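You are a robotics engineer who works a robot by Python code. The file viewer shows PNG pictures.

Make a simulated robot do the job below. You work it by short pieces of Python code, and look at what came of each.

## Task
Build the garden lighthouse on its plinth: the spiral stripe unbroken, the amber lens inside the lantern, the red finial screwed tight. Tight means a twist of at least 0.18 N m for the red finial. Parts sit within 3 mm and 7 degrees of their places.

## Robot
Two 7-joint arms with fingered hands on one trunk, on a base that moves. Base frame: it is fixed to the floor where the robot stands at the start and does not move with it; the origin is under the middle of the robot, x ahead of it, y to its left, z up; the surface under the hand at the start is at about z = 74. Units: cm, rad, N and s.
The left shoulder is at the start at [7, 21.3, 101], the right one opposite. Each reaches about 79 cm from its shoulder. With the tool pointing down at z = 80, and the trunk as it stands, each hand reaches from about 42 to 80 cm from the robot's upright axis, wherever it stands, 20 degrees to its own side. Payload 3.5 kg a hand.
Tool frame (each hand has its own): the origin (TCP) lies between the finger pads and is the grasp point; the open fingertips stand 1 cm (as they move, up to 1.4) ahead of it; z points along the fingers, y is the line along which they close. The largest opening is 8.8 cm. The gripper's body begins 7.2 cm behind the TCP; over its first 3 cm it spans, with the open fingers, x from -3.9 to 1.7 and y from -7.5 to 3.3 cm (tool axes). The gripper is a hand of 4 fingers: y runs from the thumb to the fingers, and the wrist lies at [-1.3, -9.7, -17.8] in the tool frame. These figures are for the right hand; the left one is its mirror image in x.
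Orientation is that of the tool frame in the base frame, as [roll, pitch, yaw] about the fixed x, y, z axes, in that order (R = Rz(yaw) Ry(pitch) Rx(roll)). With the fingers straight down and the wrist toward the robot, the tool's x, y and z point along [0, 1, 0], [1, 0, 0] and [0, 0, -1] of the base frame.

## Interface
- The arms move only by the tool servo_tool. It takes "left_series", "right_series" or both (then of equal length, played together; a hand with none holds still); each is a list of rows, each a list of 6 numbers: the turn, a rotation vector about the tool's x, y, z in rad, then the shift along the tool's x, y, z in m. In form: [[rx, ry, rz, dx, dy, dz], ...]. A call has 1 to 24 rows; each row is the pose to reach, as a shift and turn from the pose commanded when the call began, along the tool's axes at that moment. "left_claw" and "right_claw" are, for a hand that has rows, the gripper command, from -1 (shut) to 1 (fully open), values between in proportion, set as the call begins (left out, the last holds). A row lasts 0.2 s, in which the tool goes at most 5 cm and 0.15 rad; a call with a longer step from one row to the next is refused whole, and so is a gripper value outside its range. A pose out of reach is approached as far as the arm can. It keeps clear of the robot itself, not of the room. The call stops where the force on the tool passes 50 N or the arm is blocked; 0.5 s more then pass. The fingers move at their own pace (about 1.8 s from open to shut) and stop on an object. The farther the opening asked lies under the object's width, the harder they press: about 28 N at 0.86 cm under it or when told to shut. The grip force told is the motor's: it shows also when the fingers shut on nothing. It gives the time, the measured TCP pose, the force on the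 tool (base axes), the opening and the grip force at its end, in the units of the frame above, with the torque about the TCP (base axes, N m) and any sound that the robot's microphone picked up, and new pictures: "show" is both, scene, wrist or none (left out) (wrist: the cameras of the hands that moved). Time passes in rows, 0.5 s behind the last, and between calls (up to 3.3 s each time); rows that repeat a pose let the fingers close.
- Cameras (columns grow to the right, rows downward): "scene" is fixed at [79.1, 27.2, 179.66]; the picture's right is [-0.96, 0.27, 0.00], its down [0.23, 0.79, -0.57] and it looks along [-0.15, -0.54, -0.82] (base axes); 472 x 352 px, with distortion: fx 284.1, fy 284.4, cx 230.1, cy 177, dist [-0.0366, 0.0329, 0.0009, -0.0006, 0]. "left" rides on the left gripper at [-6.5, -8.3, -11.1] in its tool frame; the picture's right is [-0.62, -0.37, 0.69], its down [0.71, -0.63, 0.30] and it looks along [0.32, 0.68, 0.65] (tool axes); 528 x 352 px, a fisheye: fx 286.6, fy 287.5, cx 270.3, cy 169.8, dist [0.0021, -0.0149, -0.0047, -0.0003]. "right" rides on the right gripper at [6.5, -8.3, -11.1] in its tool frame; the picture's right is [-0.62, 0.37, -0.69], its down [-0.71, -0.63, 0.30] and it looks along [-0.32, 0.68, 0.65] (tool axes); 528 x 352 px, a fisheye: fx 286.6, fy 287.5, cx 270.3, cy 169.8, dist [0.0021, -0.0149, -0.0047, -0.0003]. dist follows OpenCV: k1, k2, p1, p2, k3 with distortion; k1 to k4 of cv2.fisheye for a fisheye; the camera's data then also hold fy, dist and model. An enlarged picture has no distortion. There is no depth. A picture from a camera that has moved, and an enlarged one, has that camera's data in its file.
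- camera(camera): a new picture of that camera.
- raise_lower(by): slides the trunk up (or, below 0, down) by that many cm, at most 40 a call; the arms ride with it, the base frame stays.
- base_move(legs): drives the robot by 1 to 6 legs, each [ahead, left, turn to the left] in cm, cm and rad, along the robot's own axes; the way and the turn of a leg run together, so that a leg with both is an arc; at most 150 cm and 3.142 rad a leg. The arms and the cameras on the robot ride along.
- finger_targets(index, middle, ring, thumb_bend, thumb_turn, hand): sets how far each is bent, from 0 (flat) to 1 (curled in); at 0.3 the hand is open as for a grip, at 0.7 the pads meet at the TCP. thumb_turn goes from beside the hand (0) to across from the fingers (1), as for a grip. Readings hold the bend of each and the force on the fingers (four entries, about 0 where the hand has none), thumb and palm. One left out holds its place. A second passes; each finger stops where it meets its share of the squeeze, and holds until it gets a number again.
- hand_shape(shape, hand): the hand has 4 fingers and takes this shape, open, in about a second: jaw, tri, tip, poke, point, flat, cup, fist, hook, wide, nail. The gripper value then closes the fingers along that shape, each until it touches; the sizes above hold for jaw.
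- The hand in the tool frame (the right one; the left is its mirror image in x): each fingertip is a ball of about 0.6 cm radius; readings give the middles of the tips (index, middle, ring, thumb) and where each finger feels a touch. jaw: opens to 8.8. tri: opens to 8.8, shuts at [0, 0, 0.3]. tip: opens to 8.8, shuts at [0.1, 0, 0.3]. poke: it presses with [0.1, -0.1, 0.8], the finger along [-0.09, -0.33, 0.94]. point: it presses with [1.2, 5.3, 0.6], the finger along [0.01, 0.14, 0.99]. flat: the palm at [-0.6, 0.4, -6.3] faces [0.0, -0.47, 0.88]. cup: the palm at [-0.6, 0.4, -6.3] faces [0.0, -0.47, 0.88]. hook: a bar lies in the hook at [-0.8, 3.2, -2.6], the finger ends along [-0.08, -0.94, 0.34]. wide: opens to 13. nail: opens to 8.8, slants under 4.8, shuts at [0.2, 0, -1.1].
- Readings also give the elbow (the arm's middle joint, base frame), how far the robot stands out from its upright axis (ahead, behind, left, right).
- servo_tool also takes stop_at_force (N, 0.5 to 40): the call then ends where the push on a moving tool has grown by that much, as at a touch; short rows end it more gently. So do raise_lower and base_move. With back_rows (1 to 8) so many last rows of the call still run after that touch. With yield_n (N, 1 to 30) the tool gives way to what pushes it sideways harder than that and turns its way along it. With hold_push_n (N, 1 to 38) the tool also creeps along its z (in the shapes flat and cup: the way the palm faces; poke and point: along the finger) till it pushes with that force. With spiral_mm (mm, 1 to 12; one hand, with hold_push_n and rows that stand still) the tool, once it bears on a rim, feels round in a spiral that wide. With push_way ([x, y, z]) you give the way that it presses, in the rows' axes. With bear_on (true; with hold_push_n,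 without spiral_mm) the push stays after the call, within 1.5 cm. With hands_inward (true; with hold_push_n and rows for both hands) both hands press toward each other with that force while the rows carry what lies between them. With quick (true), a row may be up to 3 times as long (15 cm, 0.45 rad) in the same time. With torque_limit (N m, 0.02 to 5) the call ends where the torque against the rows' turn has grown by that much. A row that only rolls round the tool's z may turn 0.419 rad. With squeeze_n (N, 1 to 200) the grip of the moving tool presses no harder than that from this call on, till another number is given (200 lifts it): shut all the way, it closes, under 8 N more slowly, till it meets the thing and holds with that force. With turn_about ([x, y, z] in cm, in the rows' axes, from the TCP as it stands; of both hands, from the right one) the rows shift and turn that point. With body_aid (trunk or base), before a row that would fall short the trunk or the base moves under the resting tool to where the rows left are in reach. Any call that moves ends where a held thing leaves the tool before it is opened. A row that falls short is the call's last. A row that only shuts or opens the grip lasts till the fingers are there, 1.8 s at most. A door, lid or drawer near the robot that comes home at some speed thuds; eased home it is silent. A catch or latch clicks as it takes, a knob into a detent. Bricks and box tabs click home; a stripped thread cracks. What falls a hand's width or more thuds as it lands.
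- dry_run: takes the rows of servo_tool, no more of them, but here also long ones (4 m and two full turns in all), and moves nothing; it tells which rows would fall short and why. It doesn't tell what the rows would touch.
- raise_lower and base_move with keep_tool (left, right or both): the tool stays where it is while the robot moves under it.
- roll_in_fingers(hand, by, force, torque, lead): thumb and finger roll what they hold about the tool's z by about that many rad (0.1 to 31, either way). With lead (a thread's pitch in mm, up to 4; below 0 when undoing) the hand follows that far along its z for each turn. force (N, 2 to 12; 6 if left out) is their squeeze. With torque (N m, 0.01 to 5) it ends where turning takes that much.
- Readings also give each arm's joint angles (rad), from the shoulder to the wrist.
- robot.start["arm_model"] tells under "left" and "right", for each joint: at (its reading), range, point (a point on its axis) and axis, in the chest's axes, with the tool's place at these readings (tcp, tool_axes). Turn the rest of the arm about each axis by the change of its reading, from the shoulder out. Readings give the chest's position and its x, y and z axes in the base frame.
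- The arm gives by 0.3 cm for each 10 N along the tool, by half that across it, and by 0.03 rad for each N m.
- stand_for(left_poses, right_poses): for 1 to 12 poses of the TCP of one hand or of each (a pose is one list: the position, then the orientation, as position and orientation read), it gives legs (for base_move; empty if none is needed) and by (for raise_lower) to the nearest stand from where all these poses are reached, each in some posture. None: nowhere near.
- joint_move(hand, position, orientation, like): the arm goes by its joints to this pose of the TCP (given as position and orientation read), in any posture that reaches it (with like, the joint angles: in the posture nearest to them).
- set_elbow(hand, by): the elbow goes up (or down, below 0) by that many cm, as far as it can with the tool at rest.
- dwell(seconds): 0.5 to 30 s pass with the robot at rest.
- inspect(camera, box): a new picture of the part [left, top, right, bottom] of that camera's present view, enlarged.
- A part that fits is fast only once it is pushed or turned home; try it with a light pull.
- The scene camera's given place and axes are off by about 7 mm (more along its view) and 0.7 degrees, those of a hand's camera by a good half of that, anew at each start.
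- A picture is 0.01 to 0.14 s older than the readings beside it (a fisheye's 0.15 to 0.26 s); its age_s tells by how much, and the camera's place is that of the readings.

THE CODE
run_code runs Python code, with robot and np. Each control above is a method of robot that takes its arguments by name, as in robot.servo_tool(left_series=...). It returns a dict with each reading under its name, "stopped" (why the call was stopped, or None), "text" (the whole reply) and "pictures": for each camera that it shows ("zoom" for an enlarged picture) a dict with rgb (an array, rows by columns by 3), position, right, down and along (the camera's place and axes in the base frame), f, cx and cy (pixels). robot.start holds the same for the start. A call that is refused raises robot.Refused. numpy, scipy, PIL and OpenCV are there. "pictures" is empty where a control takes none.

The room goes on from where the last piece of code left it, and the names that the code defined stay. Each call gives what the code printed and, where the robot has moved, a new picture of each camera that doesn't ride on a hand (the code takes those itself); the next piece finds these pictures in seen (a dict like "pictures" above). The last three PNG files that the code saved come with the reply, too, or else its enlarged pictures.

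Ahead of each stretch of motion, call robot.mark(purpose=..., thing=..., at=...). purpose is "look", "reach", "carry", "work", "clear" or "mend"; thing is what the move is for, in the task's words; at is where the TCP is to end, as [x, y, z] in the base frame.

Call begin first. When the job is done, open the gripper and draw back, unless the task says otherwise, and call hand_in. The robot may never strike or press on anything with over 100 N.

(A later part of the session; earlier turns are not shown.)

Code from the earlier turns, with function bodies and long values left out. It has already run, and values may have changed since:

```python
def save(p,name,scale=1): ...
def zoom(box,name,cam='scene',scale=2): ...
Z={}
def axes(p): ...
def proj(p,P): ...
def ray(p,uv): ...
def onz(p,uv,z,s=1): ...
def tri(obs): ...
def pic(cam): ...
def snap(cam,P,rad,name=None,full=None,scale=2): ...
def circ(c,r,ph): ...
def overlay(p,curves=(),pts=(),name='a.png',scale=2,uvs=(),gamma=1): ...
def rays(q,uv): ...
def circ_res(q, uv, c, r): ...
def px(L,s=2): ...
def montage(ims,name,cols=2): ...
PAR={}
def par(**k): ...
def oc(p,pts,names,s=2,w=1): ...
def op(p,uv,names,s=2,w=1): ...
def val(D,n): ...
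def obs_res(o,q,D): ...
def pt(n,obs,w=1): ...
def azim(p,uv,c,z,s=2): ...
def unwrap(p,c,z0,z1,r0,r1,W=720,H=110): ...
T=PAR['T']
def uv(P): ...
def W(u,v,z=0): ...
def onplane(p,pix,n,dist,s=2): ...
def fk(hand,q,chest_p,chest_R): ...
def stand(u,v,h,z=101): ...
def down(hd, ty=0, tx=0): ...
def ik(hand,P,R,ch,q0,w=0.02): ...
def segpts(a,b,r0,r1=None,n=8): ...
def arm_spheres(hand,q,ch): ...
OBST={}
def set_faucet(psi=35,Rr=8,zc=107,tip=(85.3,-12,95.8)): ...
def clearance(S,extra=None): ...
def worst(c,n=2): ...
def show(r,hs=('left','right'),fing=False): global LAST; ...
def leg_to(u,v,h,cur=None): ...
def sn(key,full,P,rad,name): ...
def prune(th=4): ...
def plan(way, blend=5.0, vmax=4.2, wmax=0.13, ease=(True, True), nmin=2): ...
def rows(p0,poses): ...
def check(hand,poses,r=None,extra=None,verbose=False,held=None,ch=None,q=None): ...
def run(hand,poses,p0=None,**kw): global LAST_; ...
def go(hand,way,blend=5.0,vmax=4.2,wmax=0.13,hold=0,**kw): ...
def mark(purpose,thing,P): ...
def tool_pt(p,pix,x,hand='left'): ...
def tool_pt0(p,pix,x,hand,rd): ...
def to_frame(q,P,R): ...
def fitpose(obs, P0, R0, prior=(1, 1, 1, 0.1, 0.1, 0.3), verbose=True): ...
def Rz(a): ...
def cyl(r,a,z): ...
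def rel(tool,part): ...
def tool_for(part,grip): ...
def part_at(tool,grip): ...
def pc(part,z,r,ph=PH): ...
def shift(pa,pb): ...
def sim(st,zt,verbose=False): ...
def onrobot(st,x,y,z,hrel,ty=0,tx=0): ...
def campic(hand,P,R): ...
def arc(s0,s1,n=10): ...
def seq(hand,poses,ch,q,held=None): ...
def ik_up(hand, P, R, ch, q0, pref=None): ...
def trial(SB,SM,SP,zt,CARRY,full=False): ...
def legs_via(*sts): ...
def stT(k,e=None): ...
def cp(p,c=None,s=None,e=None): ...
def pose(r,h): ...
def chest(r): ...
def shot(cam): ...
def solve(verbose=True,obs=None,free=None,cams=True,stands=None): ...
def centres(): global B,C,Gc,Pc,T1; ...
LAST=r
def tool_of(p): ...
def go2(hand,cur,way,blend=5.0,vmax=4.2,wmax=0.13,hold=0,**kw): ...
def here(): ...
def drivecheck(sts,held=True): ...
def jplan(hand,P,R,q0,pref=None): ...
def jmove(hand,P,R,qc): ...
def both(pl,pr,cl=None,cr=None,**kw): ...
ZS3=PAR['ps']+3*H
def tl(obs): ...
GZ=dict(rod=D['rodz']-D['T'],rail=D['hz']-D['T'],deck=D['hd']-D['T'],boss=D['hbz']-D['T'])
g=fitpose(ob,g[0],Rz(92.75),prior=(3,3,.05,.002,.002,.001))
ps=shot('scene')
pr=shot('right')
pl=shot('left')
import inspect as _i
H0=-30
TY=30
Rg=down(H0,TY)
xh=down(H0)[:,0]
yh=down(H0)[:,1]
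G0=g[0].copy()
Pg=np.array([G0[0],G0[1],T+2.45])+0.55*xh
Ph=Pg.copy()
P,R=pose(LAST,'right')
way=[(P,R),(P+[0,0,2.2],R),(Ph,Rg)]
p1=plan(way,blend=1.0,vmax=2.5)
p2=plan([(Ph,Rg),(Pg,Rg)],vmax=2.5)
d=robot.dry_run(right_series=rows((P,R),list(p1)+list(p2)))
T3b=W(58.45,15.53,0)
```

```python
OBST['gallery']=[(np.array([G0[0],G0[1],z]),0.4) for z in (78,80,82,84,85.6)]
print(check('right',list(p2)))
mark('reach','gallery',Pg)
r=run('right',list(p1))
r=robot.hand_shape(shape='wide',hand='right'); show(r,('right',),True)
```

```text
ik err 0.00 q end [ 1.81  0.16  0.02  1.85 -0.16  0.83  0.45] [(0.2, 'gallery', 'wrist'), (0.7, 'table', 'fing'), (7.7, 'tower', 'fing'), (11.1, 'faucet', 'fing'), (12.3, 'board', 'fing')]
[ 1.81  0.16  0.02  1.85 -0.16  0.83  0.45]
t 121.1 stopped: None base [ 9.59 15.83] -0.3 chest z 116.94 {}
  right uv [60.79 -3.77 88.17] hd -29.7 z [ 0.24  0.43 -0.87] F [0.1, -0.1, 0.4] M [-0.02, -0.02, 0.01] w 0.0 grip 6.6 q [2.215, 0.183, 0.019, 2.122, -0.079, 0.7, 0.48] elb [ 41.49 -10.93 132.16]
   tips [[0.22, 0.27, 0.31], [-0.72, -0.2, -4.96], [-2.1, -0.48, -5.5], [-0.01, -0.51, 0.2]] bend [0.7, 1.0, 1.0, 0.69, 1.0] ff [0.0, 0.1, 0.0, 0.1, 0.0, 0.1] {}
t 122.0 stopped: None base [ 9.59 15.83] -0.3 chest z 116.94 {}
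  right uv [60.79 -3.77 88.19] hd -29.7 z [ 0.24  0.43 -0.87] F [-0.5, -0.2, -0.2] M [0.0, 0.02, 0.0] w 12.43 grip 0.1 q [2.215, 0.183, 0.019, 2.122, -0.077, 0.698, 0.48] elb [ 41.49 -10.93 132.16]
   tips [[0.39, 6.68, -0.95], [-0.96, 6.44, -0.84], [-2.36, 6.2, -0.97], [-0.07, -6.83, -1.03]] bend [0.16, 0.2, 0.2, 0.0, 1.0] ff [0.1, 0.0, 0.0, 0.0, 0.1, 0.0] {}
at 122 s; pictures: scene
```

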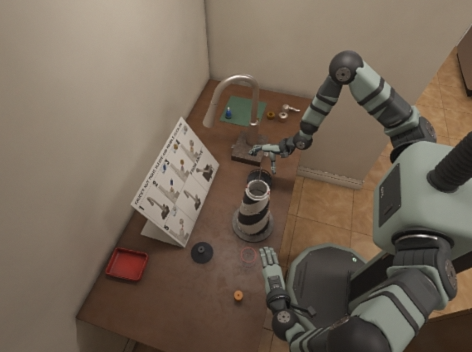

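```python
pr=shot('right'); pl=shot('left')
def gcurves(g):
    return [pc(g,GZ['rail'],5.32),pc(g,GZ['deck'],5.43),pc(g,GZ['boss'],2.31),pc(g,GZ['rod'],0.31)]
overlay(pr,gcurves(g),name='r.png',scale=2,gamma=0.7)
save(pl,'l.png',2)
```

```text
at 122 s; pictures: r.png, l.png
```

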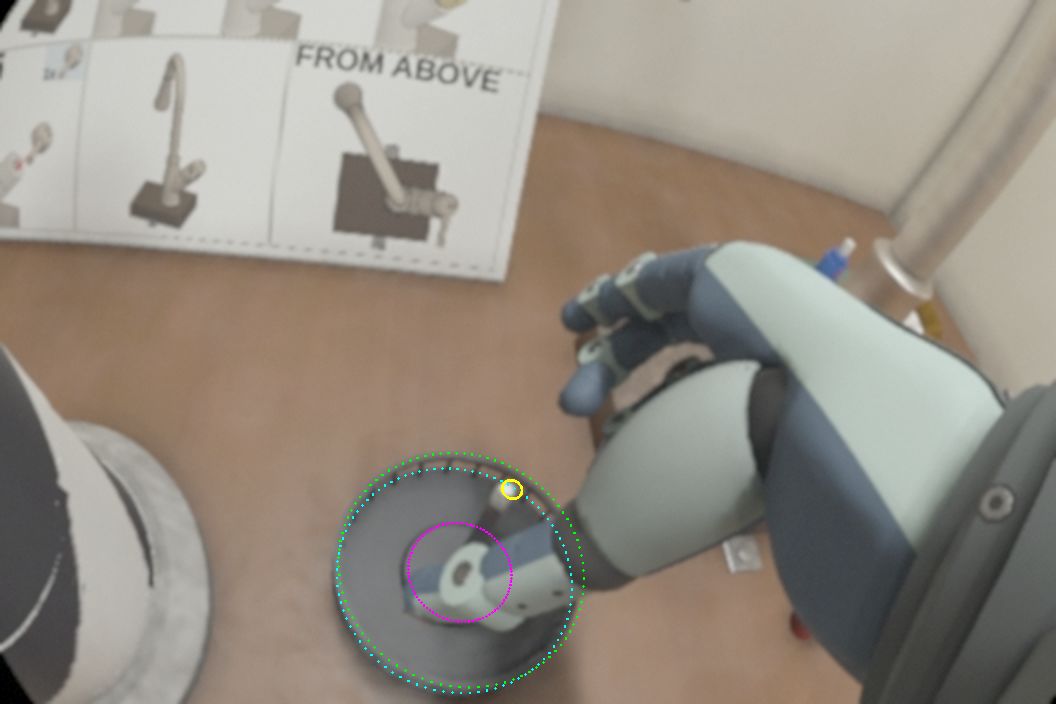

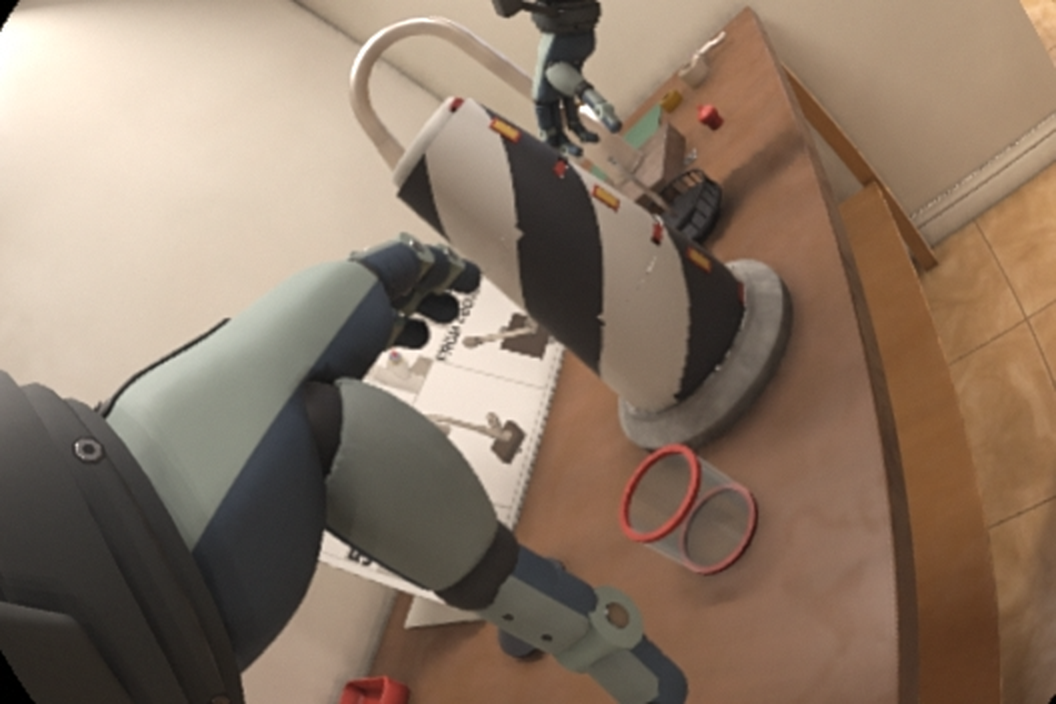

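```python
Pg=Pg+0.12*xh
mark('reach','gallery',Pg)
r=go('right',[(Pg,Rg)],vmax=2.0,hold=1,stop_at_force=5); show(r,('right',),True)
pr=shot('right'); pl=shot('left')
overlay(pr,gcurves(g),name='r.png',scale=2,gamma=0.7)
sn('a',pl,G0+[0,0,4],9,'l.png')
```

```text
t 127.0 stopped: None base [ 9.59 15.83] -0.3 chest z 116.94 {}
  right uv [61.04 -3.21 77.3 ] hd -30.3 z [ 0.25  0.44 -0.86] F [-1.1, -0.7, -0.1] M [0.03, -0.03, 0.04] w 12.94 grip 0.1 q [1.824, 0.169, 0.045, 1.869, -0.148, 0.833, 0.447] elb [ 45.4  -10.39 121.26]
   tips [[0.53, 7.0, -1.21], [-1.0, 7.22, -1.08], [-2.27, 7.09, -1.44], [-0.03, -7.04, -1.34]] bend [0.13, 0.15, 0.12, 0.0, 1.0] ff [0.0, 0.0, 0.0, 0.1, 0.0, 0.0] {}
t 127.0 stopped: None base [ 9.59 15.83] -0.3 chest z 116.94 {}
  right uv [61.04 -3.21 77.3 ] hd -30.3 z [ 0.25  0.44 -0.86] F [-1.1, -0.7, -0.1] M [0.03, -0.03, 0.04] w 12.94 grip 0.1 q [1.824, 0.169, 0.045, 1.869, -0.148, 0.833, 0.447] elb [ 45.4  -10.39 121.26]
   tips [[0.53, 7.0, -1.21], [-1.0, 7.22, -1.08], [-2.27, 7.09, -1.44], [-0.03, -7.04, -1.34]] bend [0.13, 0.15, 0.12, 0.0, 1.0] ff [0.0, 0.0, 0.0, 0.1, 0.0, 0.0] {}
at 127 s; pictures: scene, r.png, l.png
```

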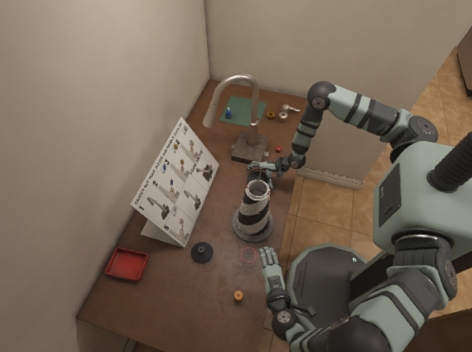

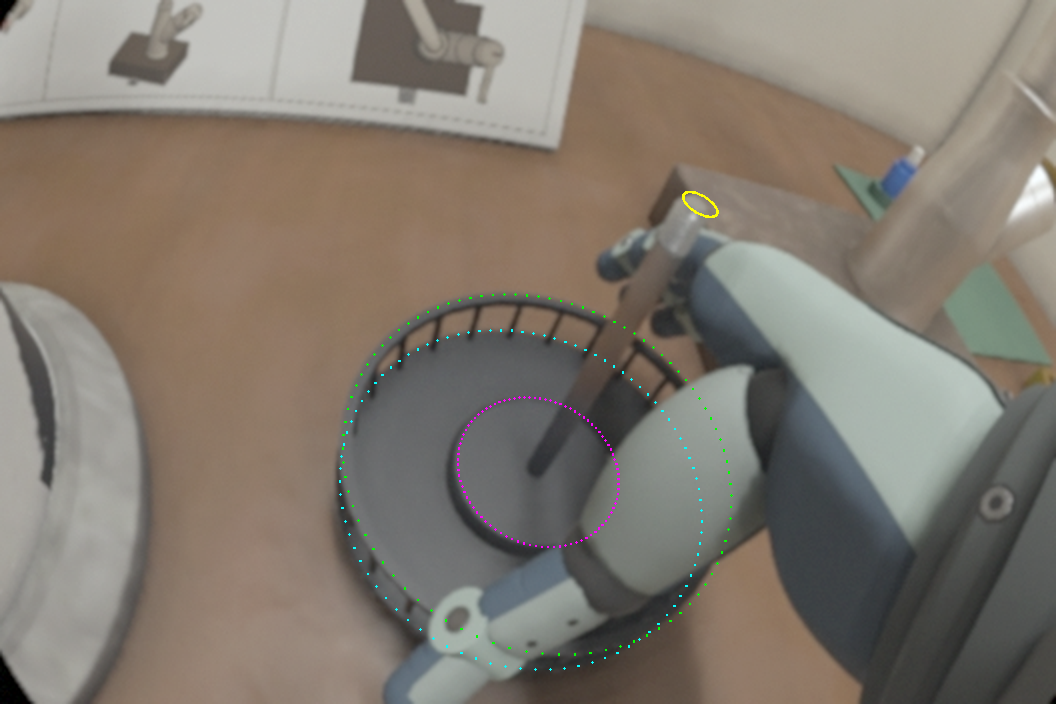

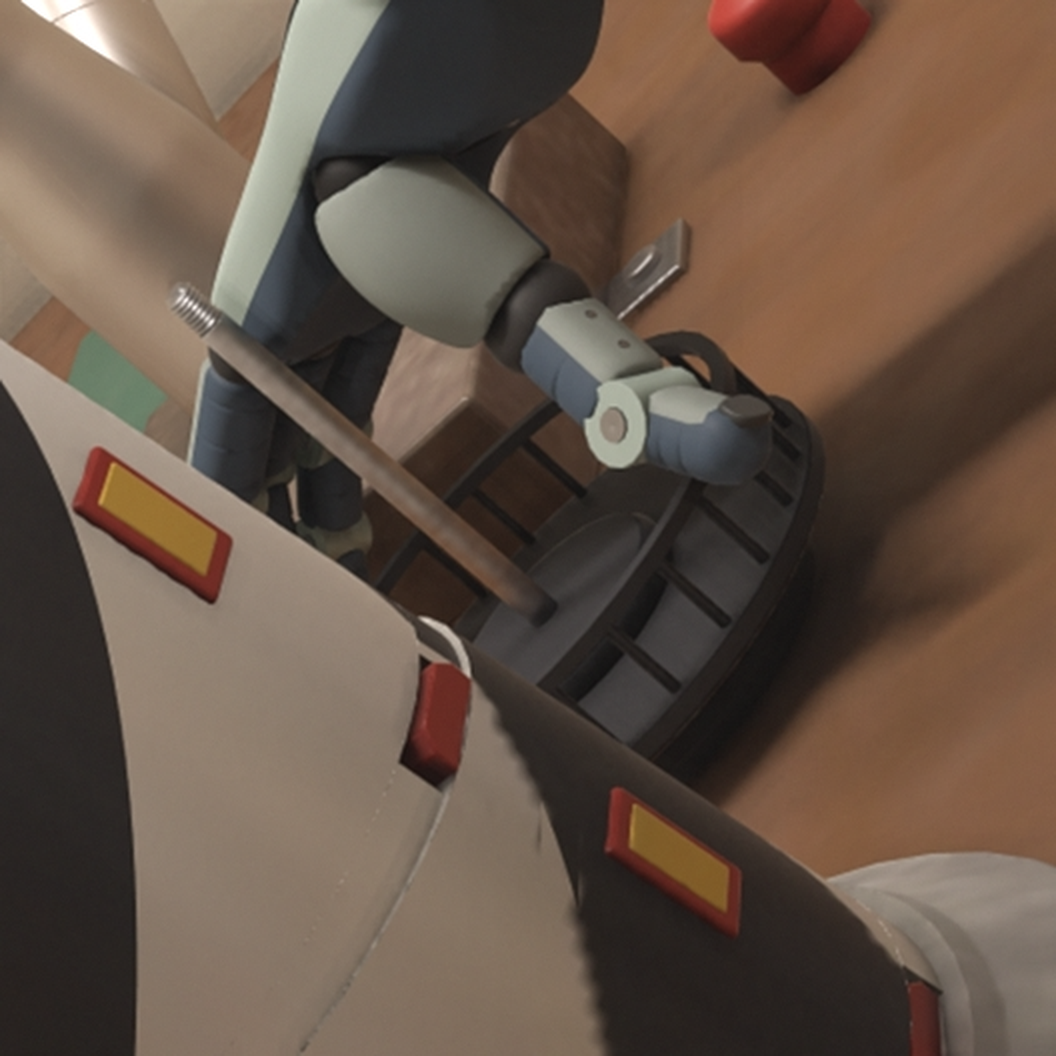

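```python
print(T,Pg,uv(Pg),pose(LAST,'right')[0]); print(LAST['text'])
```

```text
74.67922798374899 [ 49.47 -35.62  77.13] [60.87 -3.41 77.13] [ 49.72 -35.55  77.3 ]
clock: 127.0
left_position: [61.08, 6.19, 91.04]
left_orientation: [2.704, 0.003, -0.129]
left_contact_force: [-0.1, -0.2, -0.7]
left_moment: [0.0, -0.06, 0.02]
left_gripper_width: 12.99
left_finger_force: 0.0
left_shape: wide
left_bend: [0.13, 0.15, 0.12, 0.0, 1.0]
left_finger forces: [0.1, 0.0, 0.0, 0.0, 0.0, 0.1]
left_fingertips: [[-0.6, 6.99, -1.16], [0.86, 7.11, -1.08], [2.27, 7.25, -1.44], [-0.06, -7.13, -1.32]]
left_joint angles: [2.302, 0.742, -0.41, 2.117, -0.929, -0.319, -1.778]
left_elbow: [59.76, 30.59, 128.9]
right_position: [49.84, -35.64, 77.3]
right_orientation: [-3.141, -0.529, 0.475]
right_contact_force: [-1.1, -0.7, -0.1]
right_moment: [0.03, -0.03, 0.04]
right_gripper_width: 12.94
right_finger_force: 0.1
right_shape: wide
right_bend: [0.13, 0.15, 0.12, 0.0, 1.0]
right_finger forces: [0.0, 0.0, 0.0, 0.1, 0.0, 0.0]
right_fingertips: [[0.53, 7.0, -1.21], [-1.0, 7.22, -1.08], [-2.27, 7.09, -1.44], [-0.03, -7.04, -1.34]]
right_joint angles: [1.824, 0.169, 0.045, 1.869, -0.148, 0.833, 0.447]
right_elbow: [32.68, -33.19, 121.26]
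right joints allow a turn about the tool's z of: [4.014, -3.84]
trunk travel left (down, up): [-73.2, 10.8]
robot x, y, heading: [16.6, 8.19, -0.573]
stands out: [58.6, 26.5, 49.0, 31.4]
chest position: [16.86, 8.04, 116.94]
chest axes: [[0.8411, -0.5409, -0.0031], [0.5409, 0.8411, -0.0007], [0.003, -0.001, 1.0]]
at 127 s; pictures: none, as the robot has not moved
```

```python
print(PAR.get('T'))
T=74.15
Pg=np.array([G0[0],G0[1],T+2.45])+0.70*xh
P,R=pose(LAST,'right')
r=run('right',[(P+(Pg-P)*0.5,Rg),(Pg,Rg)],stop_at_force=5)
r=robot.servo_tool(right_series=[[0]*6],right_claw=-1,squeeze_n=18); show(r,('right',),True)
print(r['text'])
```

```text
74.15221190780163
t 127.8 stopped: None base [ 9.59 15.83] -0.3 chest z 116.94 {}
  right uv [60.68 -3.27 76.55] hd -30.1 z [ 0.25  0.43 -0.87] F [0.0, 0.1, 0.4] M [0.04, -0.01, 0.01] w 12.92 grip 0.1 q [1.801, 0.166, 0.047, 1.855, -0.143, 0.846, 0.447] elb [ 45.86 -10.35 120.85]
   tips [[0.53, 7.0, -1.21], [-1.0, 7.22, -1.08], [-2.27, 7.09, -1.44], [-0.06, -7.04, -1.3]] bend [0.13, 0.15, 0.12, 0.0, 1.0] ff [0.1, 0.0, 0.0, 0.1, 0.2, 0.1] {}
t 129.7 stopped: None base [ 9.59 15.83] -0.3 chest z 116.85 {}
  right uv [60.74 -3.37 76.76] hd -30.3 z [ 0.26  0.43 -0.87] F [-0.2, -0.6, 2.9] M [-0.17, -0.06, -0.01] w 10.34 grip 17.8 q [1.803, 0.166, 0.047, 1.859, -0.141, 0.848, 0.447] elb [ 45.58 -10.69 120.74]
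   tips [[0.5, 5.58, -0.27], [-0.89, 5.64, 0.02], [-2.34, 5.48, -0.18], [0.28, -6.0, -0.37]] bend [0.26, 0.26, 0.27, 0.0, 1.0] ff [10.7, 6.6, 3.6, 0.0, 20.2, 0.0] {'right_touch': [[0.48, 5.13, -0.95], [-0.89, 5.16, 0.06], [-2.26, 5.09, -0.13], [0.18, -5.49, -1.24]]}
clock: 129.7
left_position: [61.07, 6.22, 91.05]
left_orientation: [2.704, 0.003, -0.129]
left_contact_force: [0.5, -0.5, -0.5]
left_mean force: [-0.04, -0.08, 0.08]
left_moment: [0.03, 0.0, -0.02]
left_gripper_width: 12.99
left_finger_force: 0.2
left_shape: wide
left_bend: [0.13, 0.15, 0.12, 0.0, 1.0]
left_finger forces: [0.1, 0.0, 0.0, 0.0, 0.1, 0.0]
left_fingertips: [[-0.6, 6.99, -1.16], [0.86, 7.11, -1.08], [2.27, 7.25, -1.44], [-0.06, -7.13, -1.32]]
left_joint angles: [2.3, 0.742, -0.408, 2.115, -0.929, -0.319, -1.777]
left_elbow: [59.79, 30.3, 129.04]
right_position: [49.51, -35.61, 76.76]
right_orientation: [3.133, -0.521, 0.479]
right_contact_force: [-0.2, -0.6, 2.9]
right_mean force: [-0.25, -0.41, 1.45]
right_moment: [-0.17, -0.06, -0.01]
right_gripper_width: 10.34
right_finger_force: 17.8
right_shape: wide
right_bend: [0.26, 0.26, 0.27, 0.0, 1.0]
right_finger forces: [10.7, 6.6, 3.6, 0.0, 20.2, 0.0]
right_fingertips: [[0.5, 5.58, -0.27], [-0.89, 5.64, 0.02], [-2.34, 5.48, -0.18], [0.28, -6.0, -0.37]]
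right_touch: [[0.48, 5.13, -0.95], [-0.89, 5.16, 0.06], [-2.26, 5.09, -0.13], [0.18, -5.49, -1.24]]
right_joint angles: [1.803, 0.166, 0.047, 1.859, -0.141, 0.848, 0.447]
right_elbow: [32.67, -33.54, 120.74]
right joints allow a turn about the tool's z of: [4.014, -2.094]
trunk travel left (down, up): [-73.2, 10.8]
robot x, y, heading: [16.6, 8.19, -0.573]
stands out: [57.4, 26.5, 49.1, 31.3]
chest position: [16.79, 8.22, 116.85]
chest axes: [[0.8411, -0.5409, -0.0025], [0.5409, 0.8411, -0.001], [0.0026, -0.0006, 1.0]]
at 130 s; pictures: scene
```

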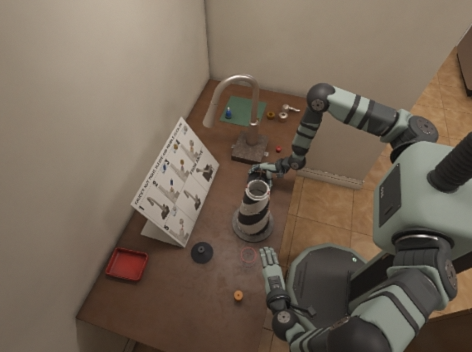

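```python
pr=shot('right'); pl=shot('left')
overlay(pr,gcurves(g),name='r.png',scale=2,gamma=0.7)
sn('a',pl,G0+[0,0,4],9,'l.png')
P,R=pose(LAST,'right')
for t in LAST['right_touch']:
    q=P+R@np.array(t)-G0; print(q@xh,q@yh,q[2],np.hypot(q[0],q[1]))
```

```text
0.5652337737124639 4.990900198284393 3.693313618523419 5.022805392226582
-0.12045624781988894 5.028909035293162 2.1356600875094642 5.030351458187792
-1.4028859439541597 4.956028633418784 1.618009122576936 5.150758078866742
0.21647331272804388 -5.631544676050574 3.716357762438662 5.635703694613212
at 130 s; pictures: r.png, l.png
```

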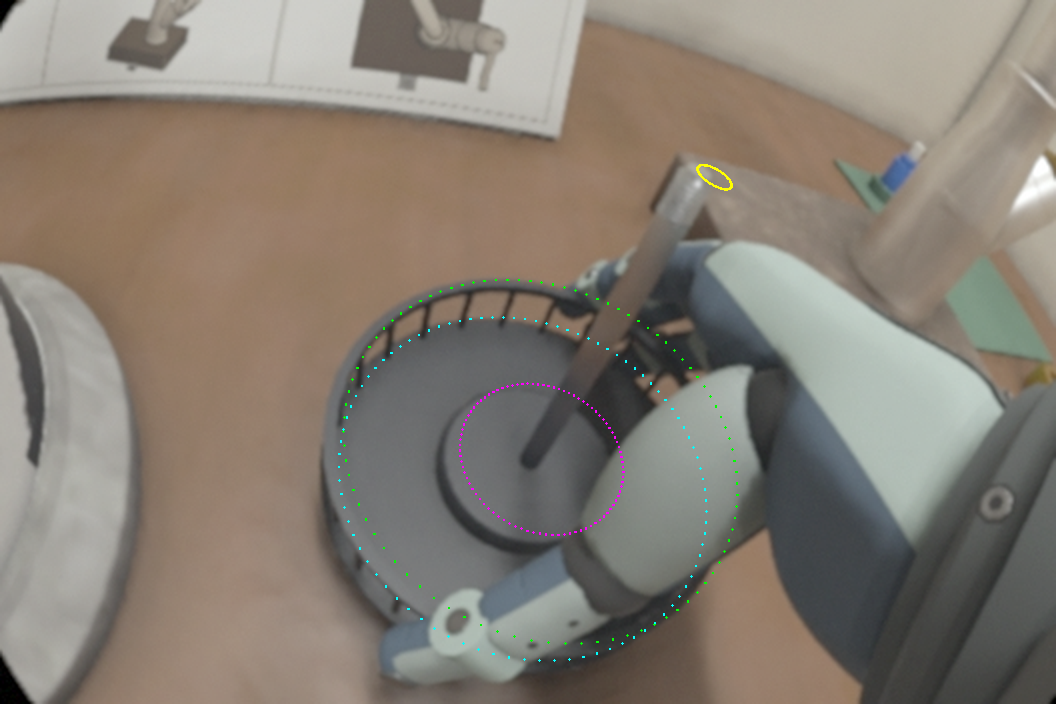

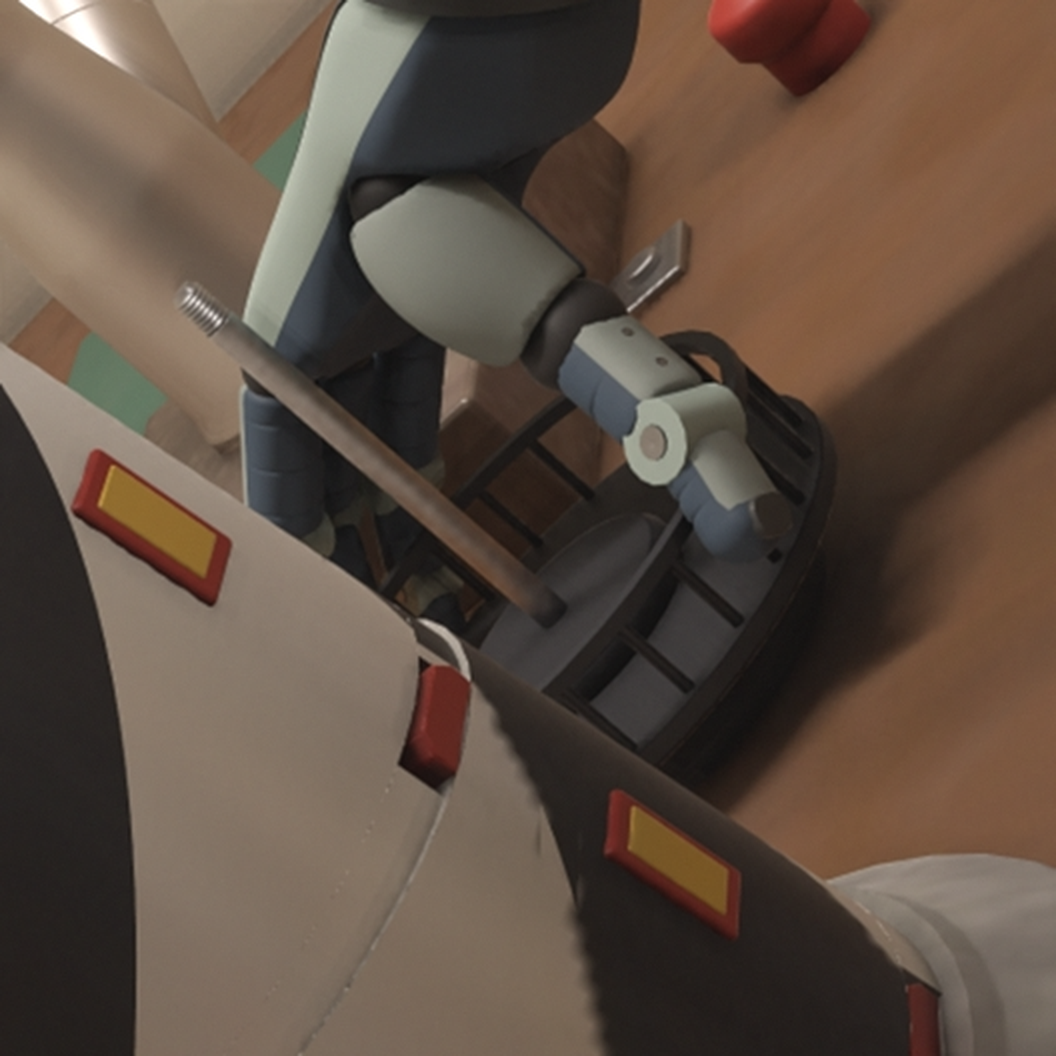

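```python
P,R=pose(LAST,'right'); Tg0=(P.copy(),R.copy())
mark('carry','gallery',T3b+[0,0,ZS3+2.6])
r=run('right',[(P+[0,0,z],R) for z in (0.3,0.9,1.9,2.7,3.0)]); show(r,('right',),True)
pr=shot('right'); pl=shot('left')
save(pr,'r.png',2)
sn('a',pl,G0+[0,0,7],9,'l.png')
```

```text
t 131.1 stopped: None base [ 9.59 15.83] -0.3 chest z 116.91 {}
  right uv [60.77 -3.36 79.61] hd -30.2 z [ 0.25  0.43 -0.87] F [-0.2, 0.3, -1.5] M [-0.03, 0.0, 0.03] w 10.02 grip 18.0 q [1.904, 0.176, 0.045, 1.941, -0.126, 0.829, 0.45] elb [ 44.85 -10.7  123.78]
   tips [[0.57, 5.53, -0.11], [-0.93, 5.49, 0.2], [-2.27, 5.4, -0.2], [0.16, -5.97, -0.43]] bend [0.27, 0.27, 0.28, 0.0, 0.97] ff [12.5, 7.3, 5.2, 0.1, 25.1, 0.1] {'right_touch': [[0.49, 5.02, -0.83], [-0.9, 5.21, 0.18], [-2.33, 4.95, 0.07], [0.13, -5.45, -1.35]]}
t 131.1 stopped: None base [ 9.59 15.83] -0.3 chest z 116.91 {}
  right uv [60.77 -3.36 79.61] hd -30.2 z [ 0.25  0.43 -0.87] F [-0.2, 0.3, -1.5] M [-0.03, 0.0, 0.03] w 10.02 grip 18.0 q [1.904, 0.176, 0.045, 1.941, -0.126, 0.829, 0.45] elb [ 44.85 -10.7  123.78]
   tips [[0.57, 5.53, -0.11], [-0.93, 5.49, 0.2], [-2.27, 5.4, -0.2], [0.16, -5.97, -0.43]] bend [0.27, 0.27, 0.28, 0.0, 0.97] ff [12.5, 7.3, 5.2, 0.1, 25.1, 0.1] {'right_touch': [[0.49, 5.02, -0.83], [-0.9, 5.21, 0.18], [-2.33, 4.95, 0.07], [0.13, -5.45, -1.35]]}
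at 131 s; pictures: scene, r.png, l.png
```

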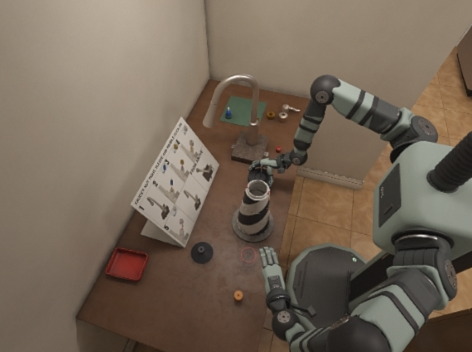

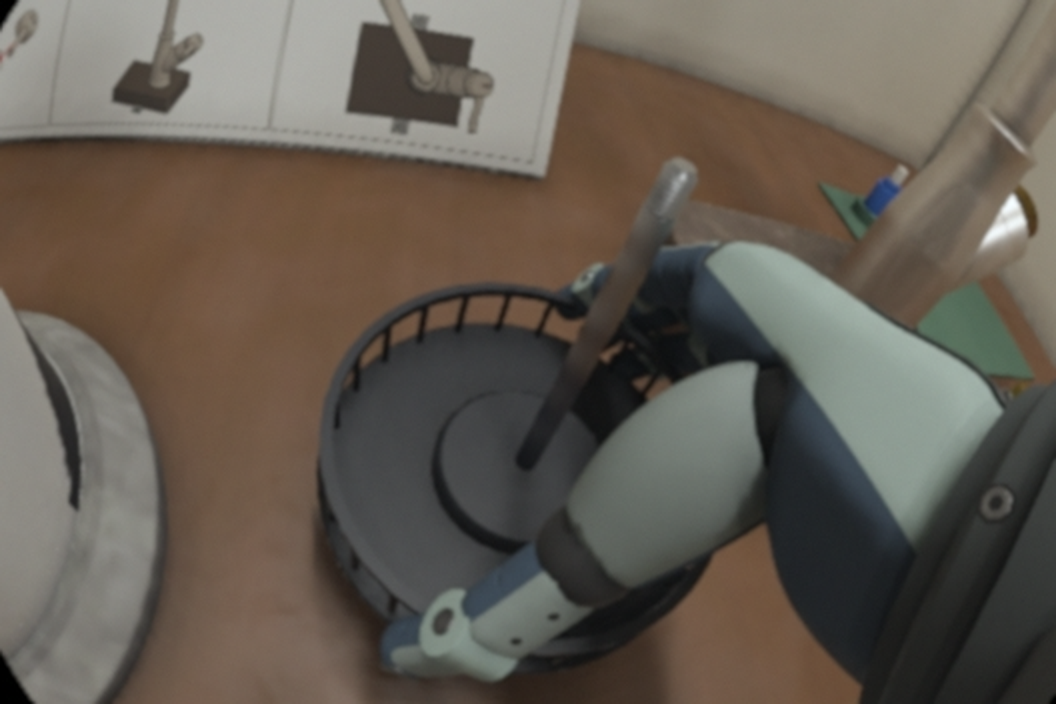

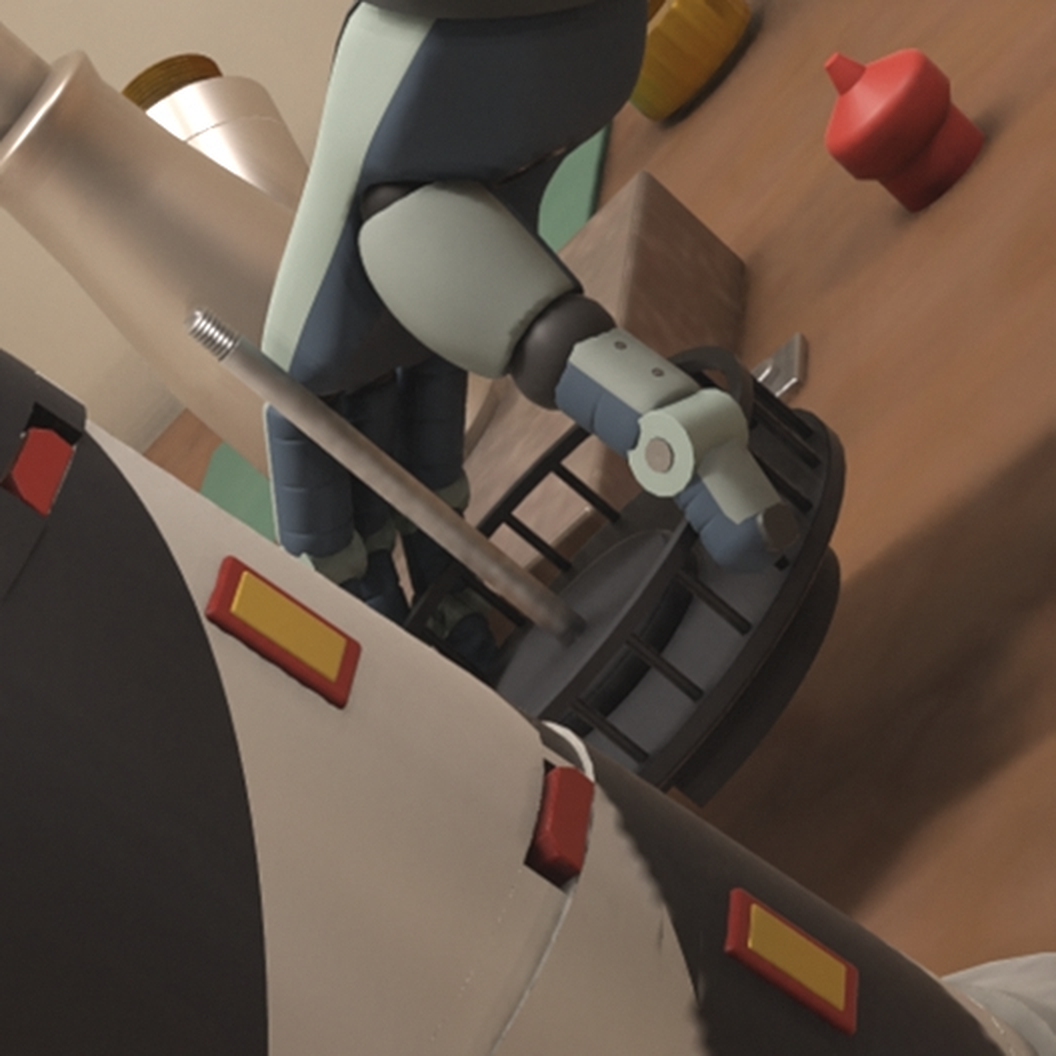

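```python
pr=shot('right')
P,R=pose(LAST,'right')
gc=P-0.7*xh-[0,0,2.6]
sn('b',pr,gc+[0,0,3],7.5,'r.png')
sn('c',pr,gc+[0,0,10],3.5,'r2.png')
print(r['text'][-900:])
```

```text
ight_orientation: [3.138, -0.52, 0.479]
right_contact_force: [-0.2, 0.3, -1.5]
right_moment: [-0.03, 0.0, 0.03]
right_gripper_width: 10.02
right_finger_force: 18.0
right_shape: wide
right_bend: [0.27, 0.27, 0.28, 0.0, 0.97]
right_finger forces: [12.5, 7.3, 5.2, 0.1, 25.1, 0.1]
right_fingertips: [[0.57, 5.53, -0.11], [-0.93, 5.49, 0.2], [-2.27, 5.4, -0.2], [0.16, -5.97, -0.43]]
right_touch: [[0.49, 5.02, -0.83], [-0.9, 5.21, 0.18], [-2.33, 4.95, 0.07], [0.13, -5.45, -1.35]]
right_joint angles: [1.904, 0.176, 0.045, 1.941, -0.126, 0.829, 0.45]
right_elbow: [32.05, -33.15, 123.78]
right joints allow a turn about the tool's z of: [4.014, -3.491]
trunk travel left (down, up): [-73.2, 10.8]
robot x, y, heading: [16.6, 8.19, -0.573]
stands out: [57.3, 26.5, 49.0, 31.7]
chest position: [16.9, 7.97, 116.91]
chest axes: [[0.8411, -0.5409, -0.0032], [0.5409, 0.8411, -0.0007], [0.003, -0.0012, 1.0]]
at 131 s; pictures: r.png, r2.png
```

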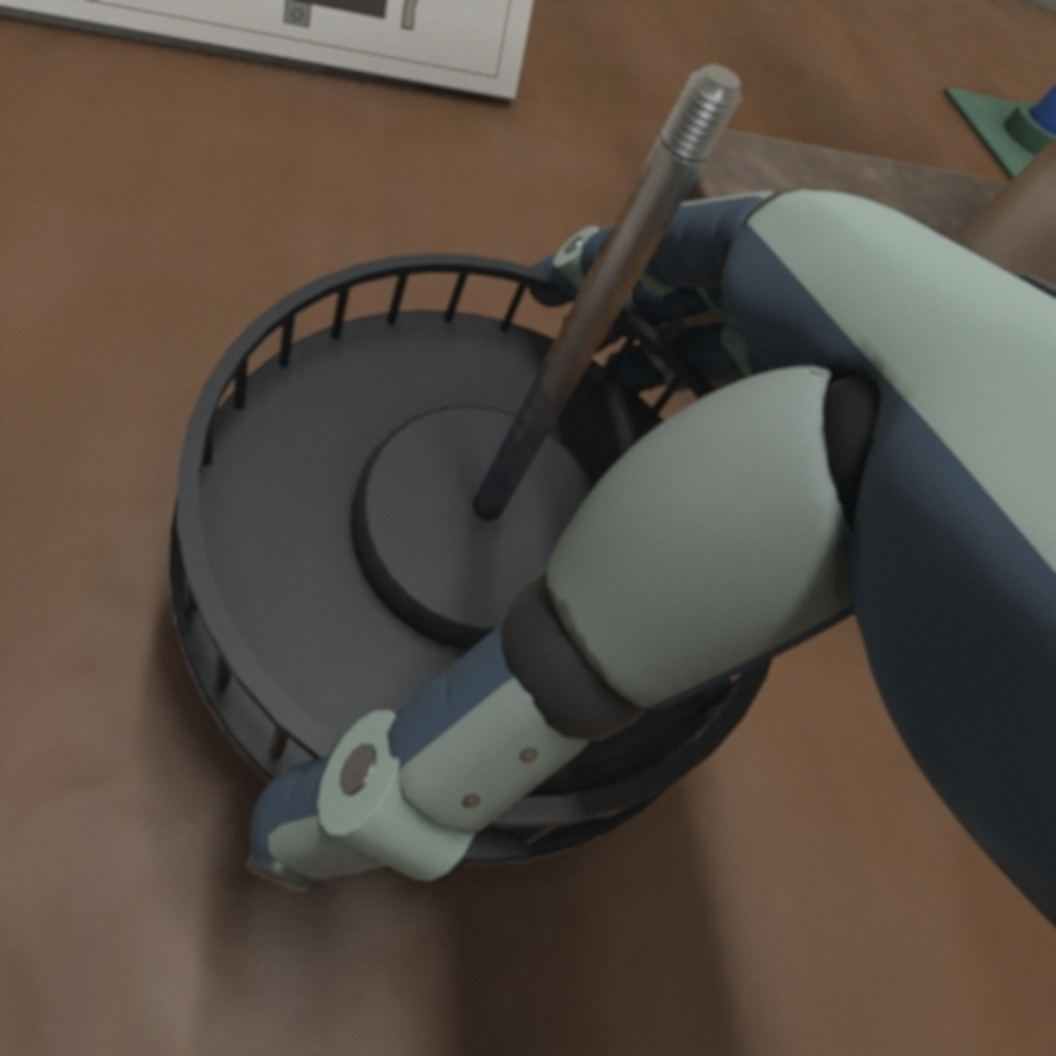

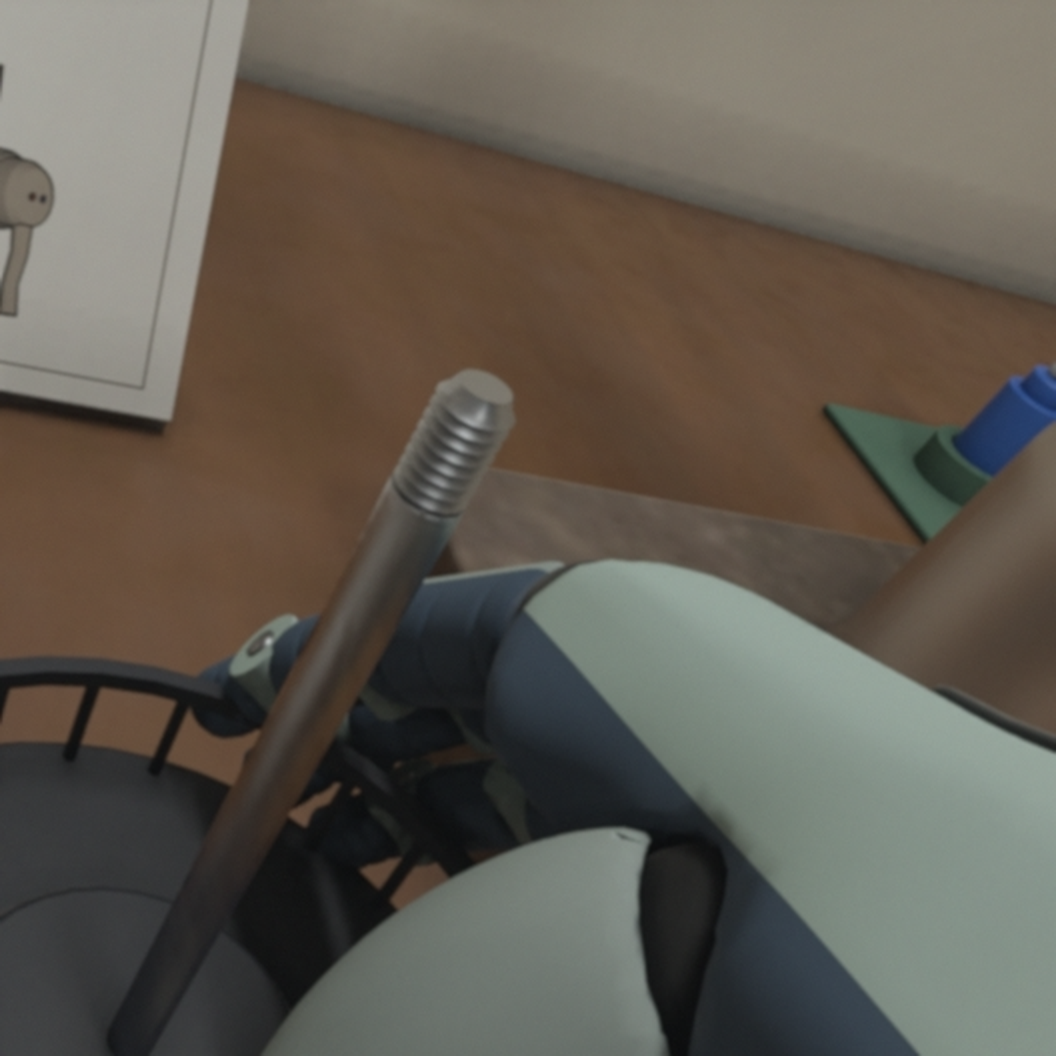

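```python
obs=[('c',Z['b'],[(180,475),(197,400),(240,335),(300,288),(370,261),(440,254),(510,262),(185,565),(215,640),(265,708)],(GZ['rail'],5.32)),
('c',Z['b'],[(365,500),(380,450),(420,416),(470,406),(385,570),(420,606),(470,627)],(GZ['boss'],2.31)),
('c',Z['b'],[(215,412),(270,360),(340,322),(420,310),(480,315)],(GZ['deck'],5.43)),
('p',Z['b'],(488,506),(0,0,GZ['boss'])),('p',Z['c'],(486,386),(0,0,GZ['rod'])),
('p',Z['a'],(197,319),(0,0,GZ['rod'])),('p',Z['a'],(570,630),(0,0,GZ['boss']))]
g1=fitpose(obs,gc,g[1],prior=(1,1,1,0.1,0.1,0.003))
print(g1)
overlay(Z['b'],gcurves(g1),name='r.png',scale=2,gamma=0.7)
overlay(Z['a'],gcurves(g1)+[pc(g1,0,4.1)],name='l.png',scale=2,gamma=0.6)
for uvp in [(208,463),(240,406),(284,364),(335,335),(391,321),(449,319),(505,328)]:
    print(azim(Z['b'],uvp,g1[0],g1[0][2]+GZ['deck'])+32.55)
```

```text
fit [60.25 -3.51 76.95] axis [0.02 0.01 1.  ] az 92.8 sd [0.02 0.02 0.03 0.   0.   0.  ] rms [0.8, 1.1, 0.9, 0.4, 1.1, 2.0, 0.6]
(array([ 48.9 , -35.37,  76.95]), array([[ 0.5 , -0.87,  0.02],
       [ 0.87,  0.5 , -0.01],
       [-0.  ,  0.02,  1.  ]]))
Traceback (most recent call last):
  File "code94", line 12, in <module>
    print(azim(Z['b'],uvp,g1[0],g1[0][2]+GZ['deck'])+32.55)
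          ~~~~~~~~~~~~~~~~~~~~~~~~~~~~~~~~~~~~~~~~~~^~~~~~
TypeError: can only concatenate tuple (not "float") to tuple
at 131 s; pictures: r.png, l.png
```

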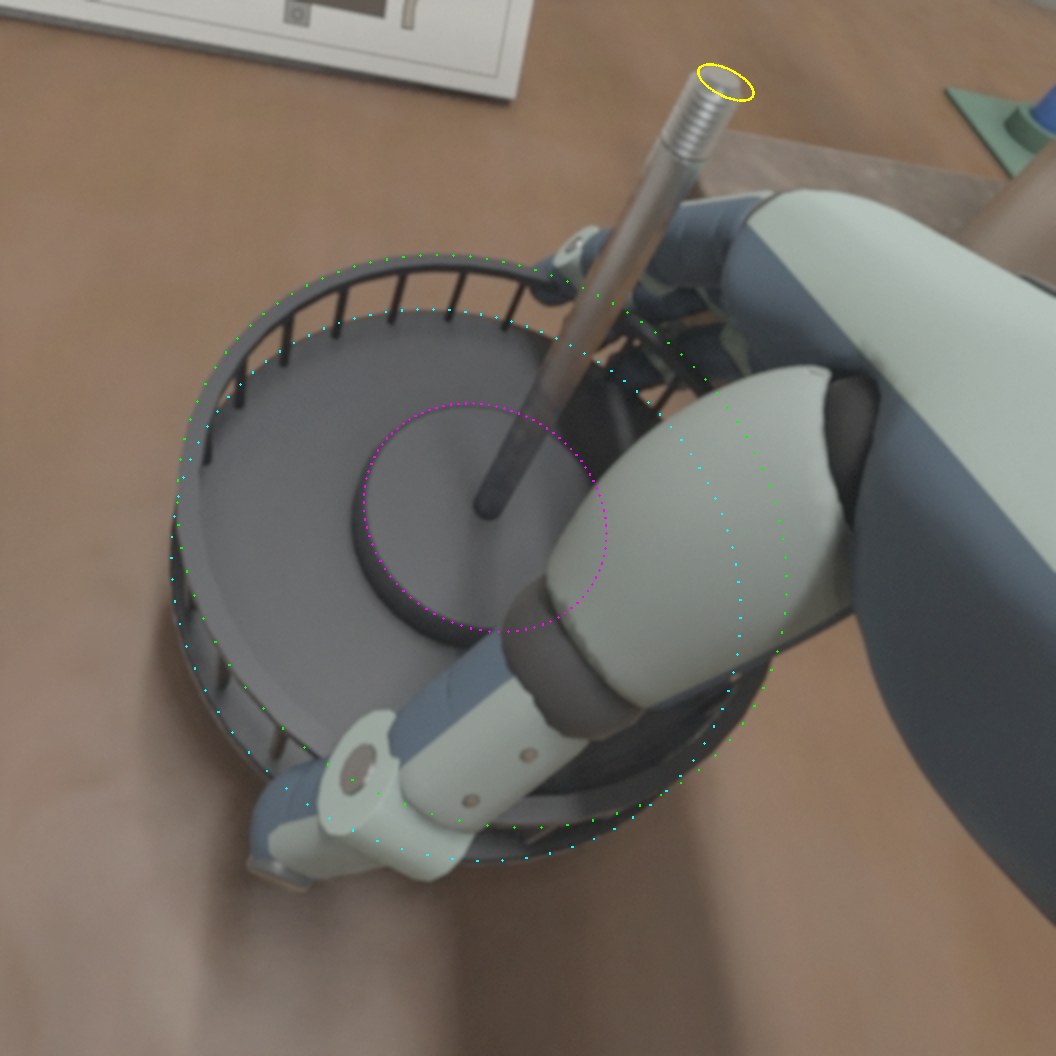

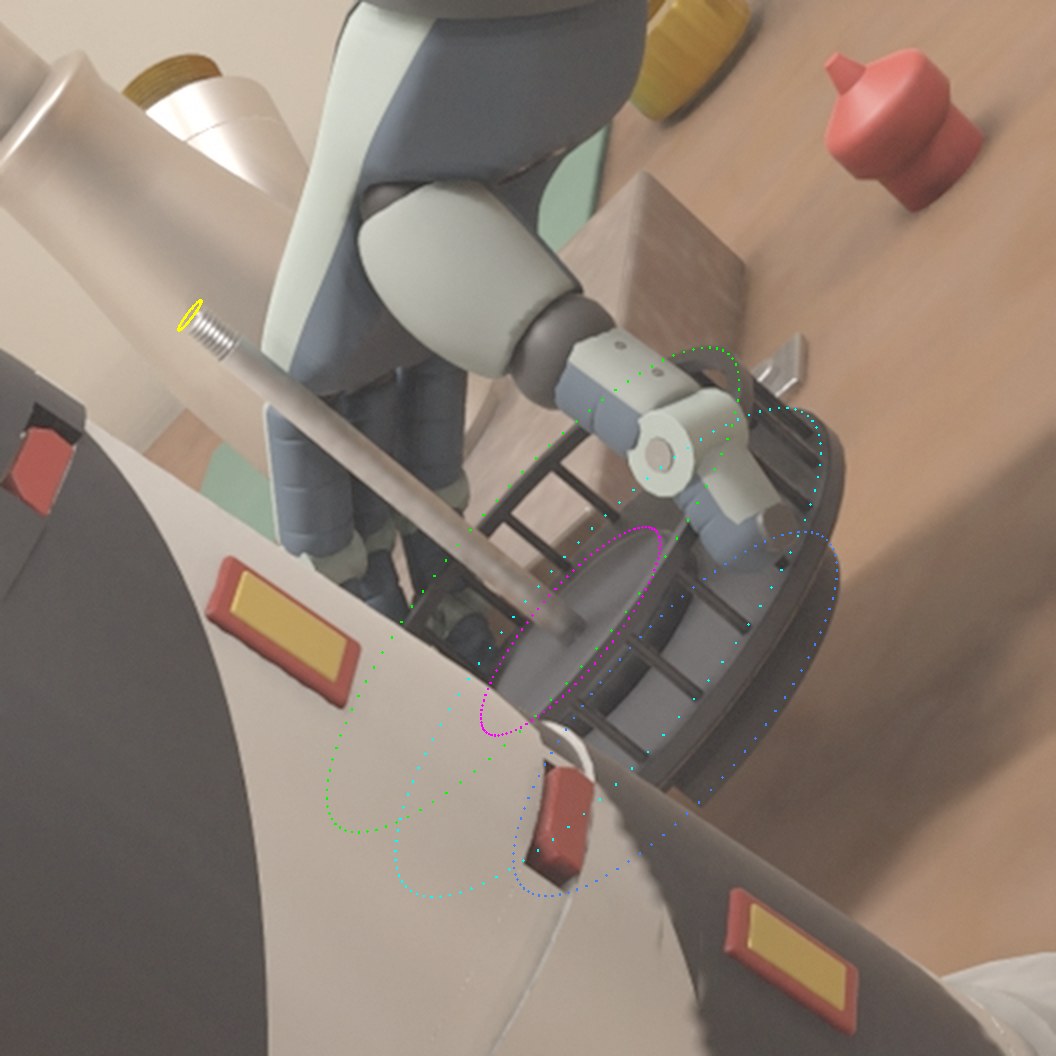

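```python
def part_az(p,uvp,part,z):
    # intersect ray with the part's plane z, give azimuth in the part's frame and radius
    from scipy.optimize import least_squares
    c=cp(p)
    f=lambda x:(np.array(proj(c,part[0]+part[1]@np.array([x[0],x[1],z]))).ravel()*2-np.array(uvp))
    s=least_squares(f,[0,0]); return np.degrees(np.arctan2(s.x[1],s.x[0])),np.hypot(*s.x)
for uvp in [(208,463),(240,406),(284,364),(335,335),(391,321),(449,319),(505,328)]:
    print(part_az(Z['b'],uvp,g1,GZ['deck']))
print('notch edge',part_az(Z['a'],(700,806),g1,0))
print(proj(cp(Z['b']),g1[0]+[0,0,GZ['boss']]))
```

```text
(np.float64(-16.006068571963528), np.float64(5.1091231957881105))
(np.float64(-31.280794476729504), np.float64(5.127608646928952))
(np.float64(-46.27404553891351), np.float64(5.131818544166733))
(np.float64(-61.326908044821714), np.float64(5.161143874733557))
(np.float64(-76.32470803257), np.float64(5.1430114545648715))
(np.float64(-91.64297681642518), np.float64(5.140835168845733))
(np.float64(-106.65237627980086), np.float64(5.158974044632783))
notch edge (np.float64(11.980841127365267), np.float64(4.283921797497774))
[[244.94 254.28]]
at 131 s; pictures: none, as the robot has not moved
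```

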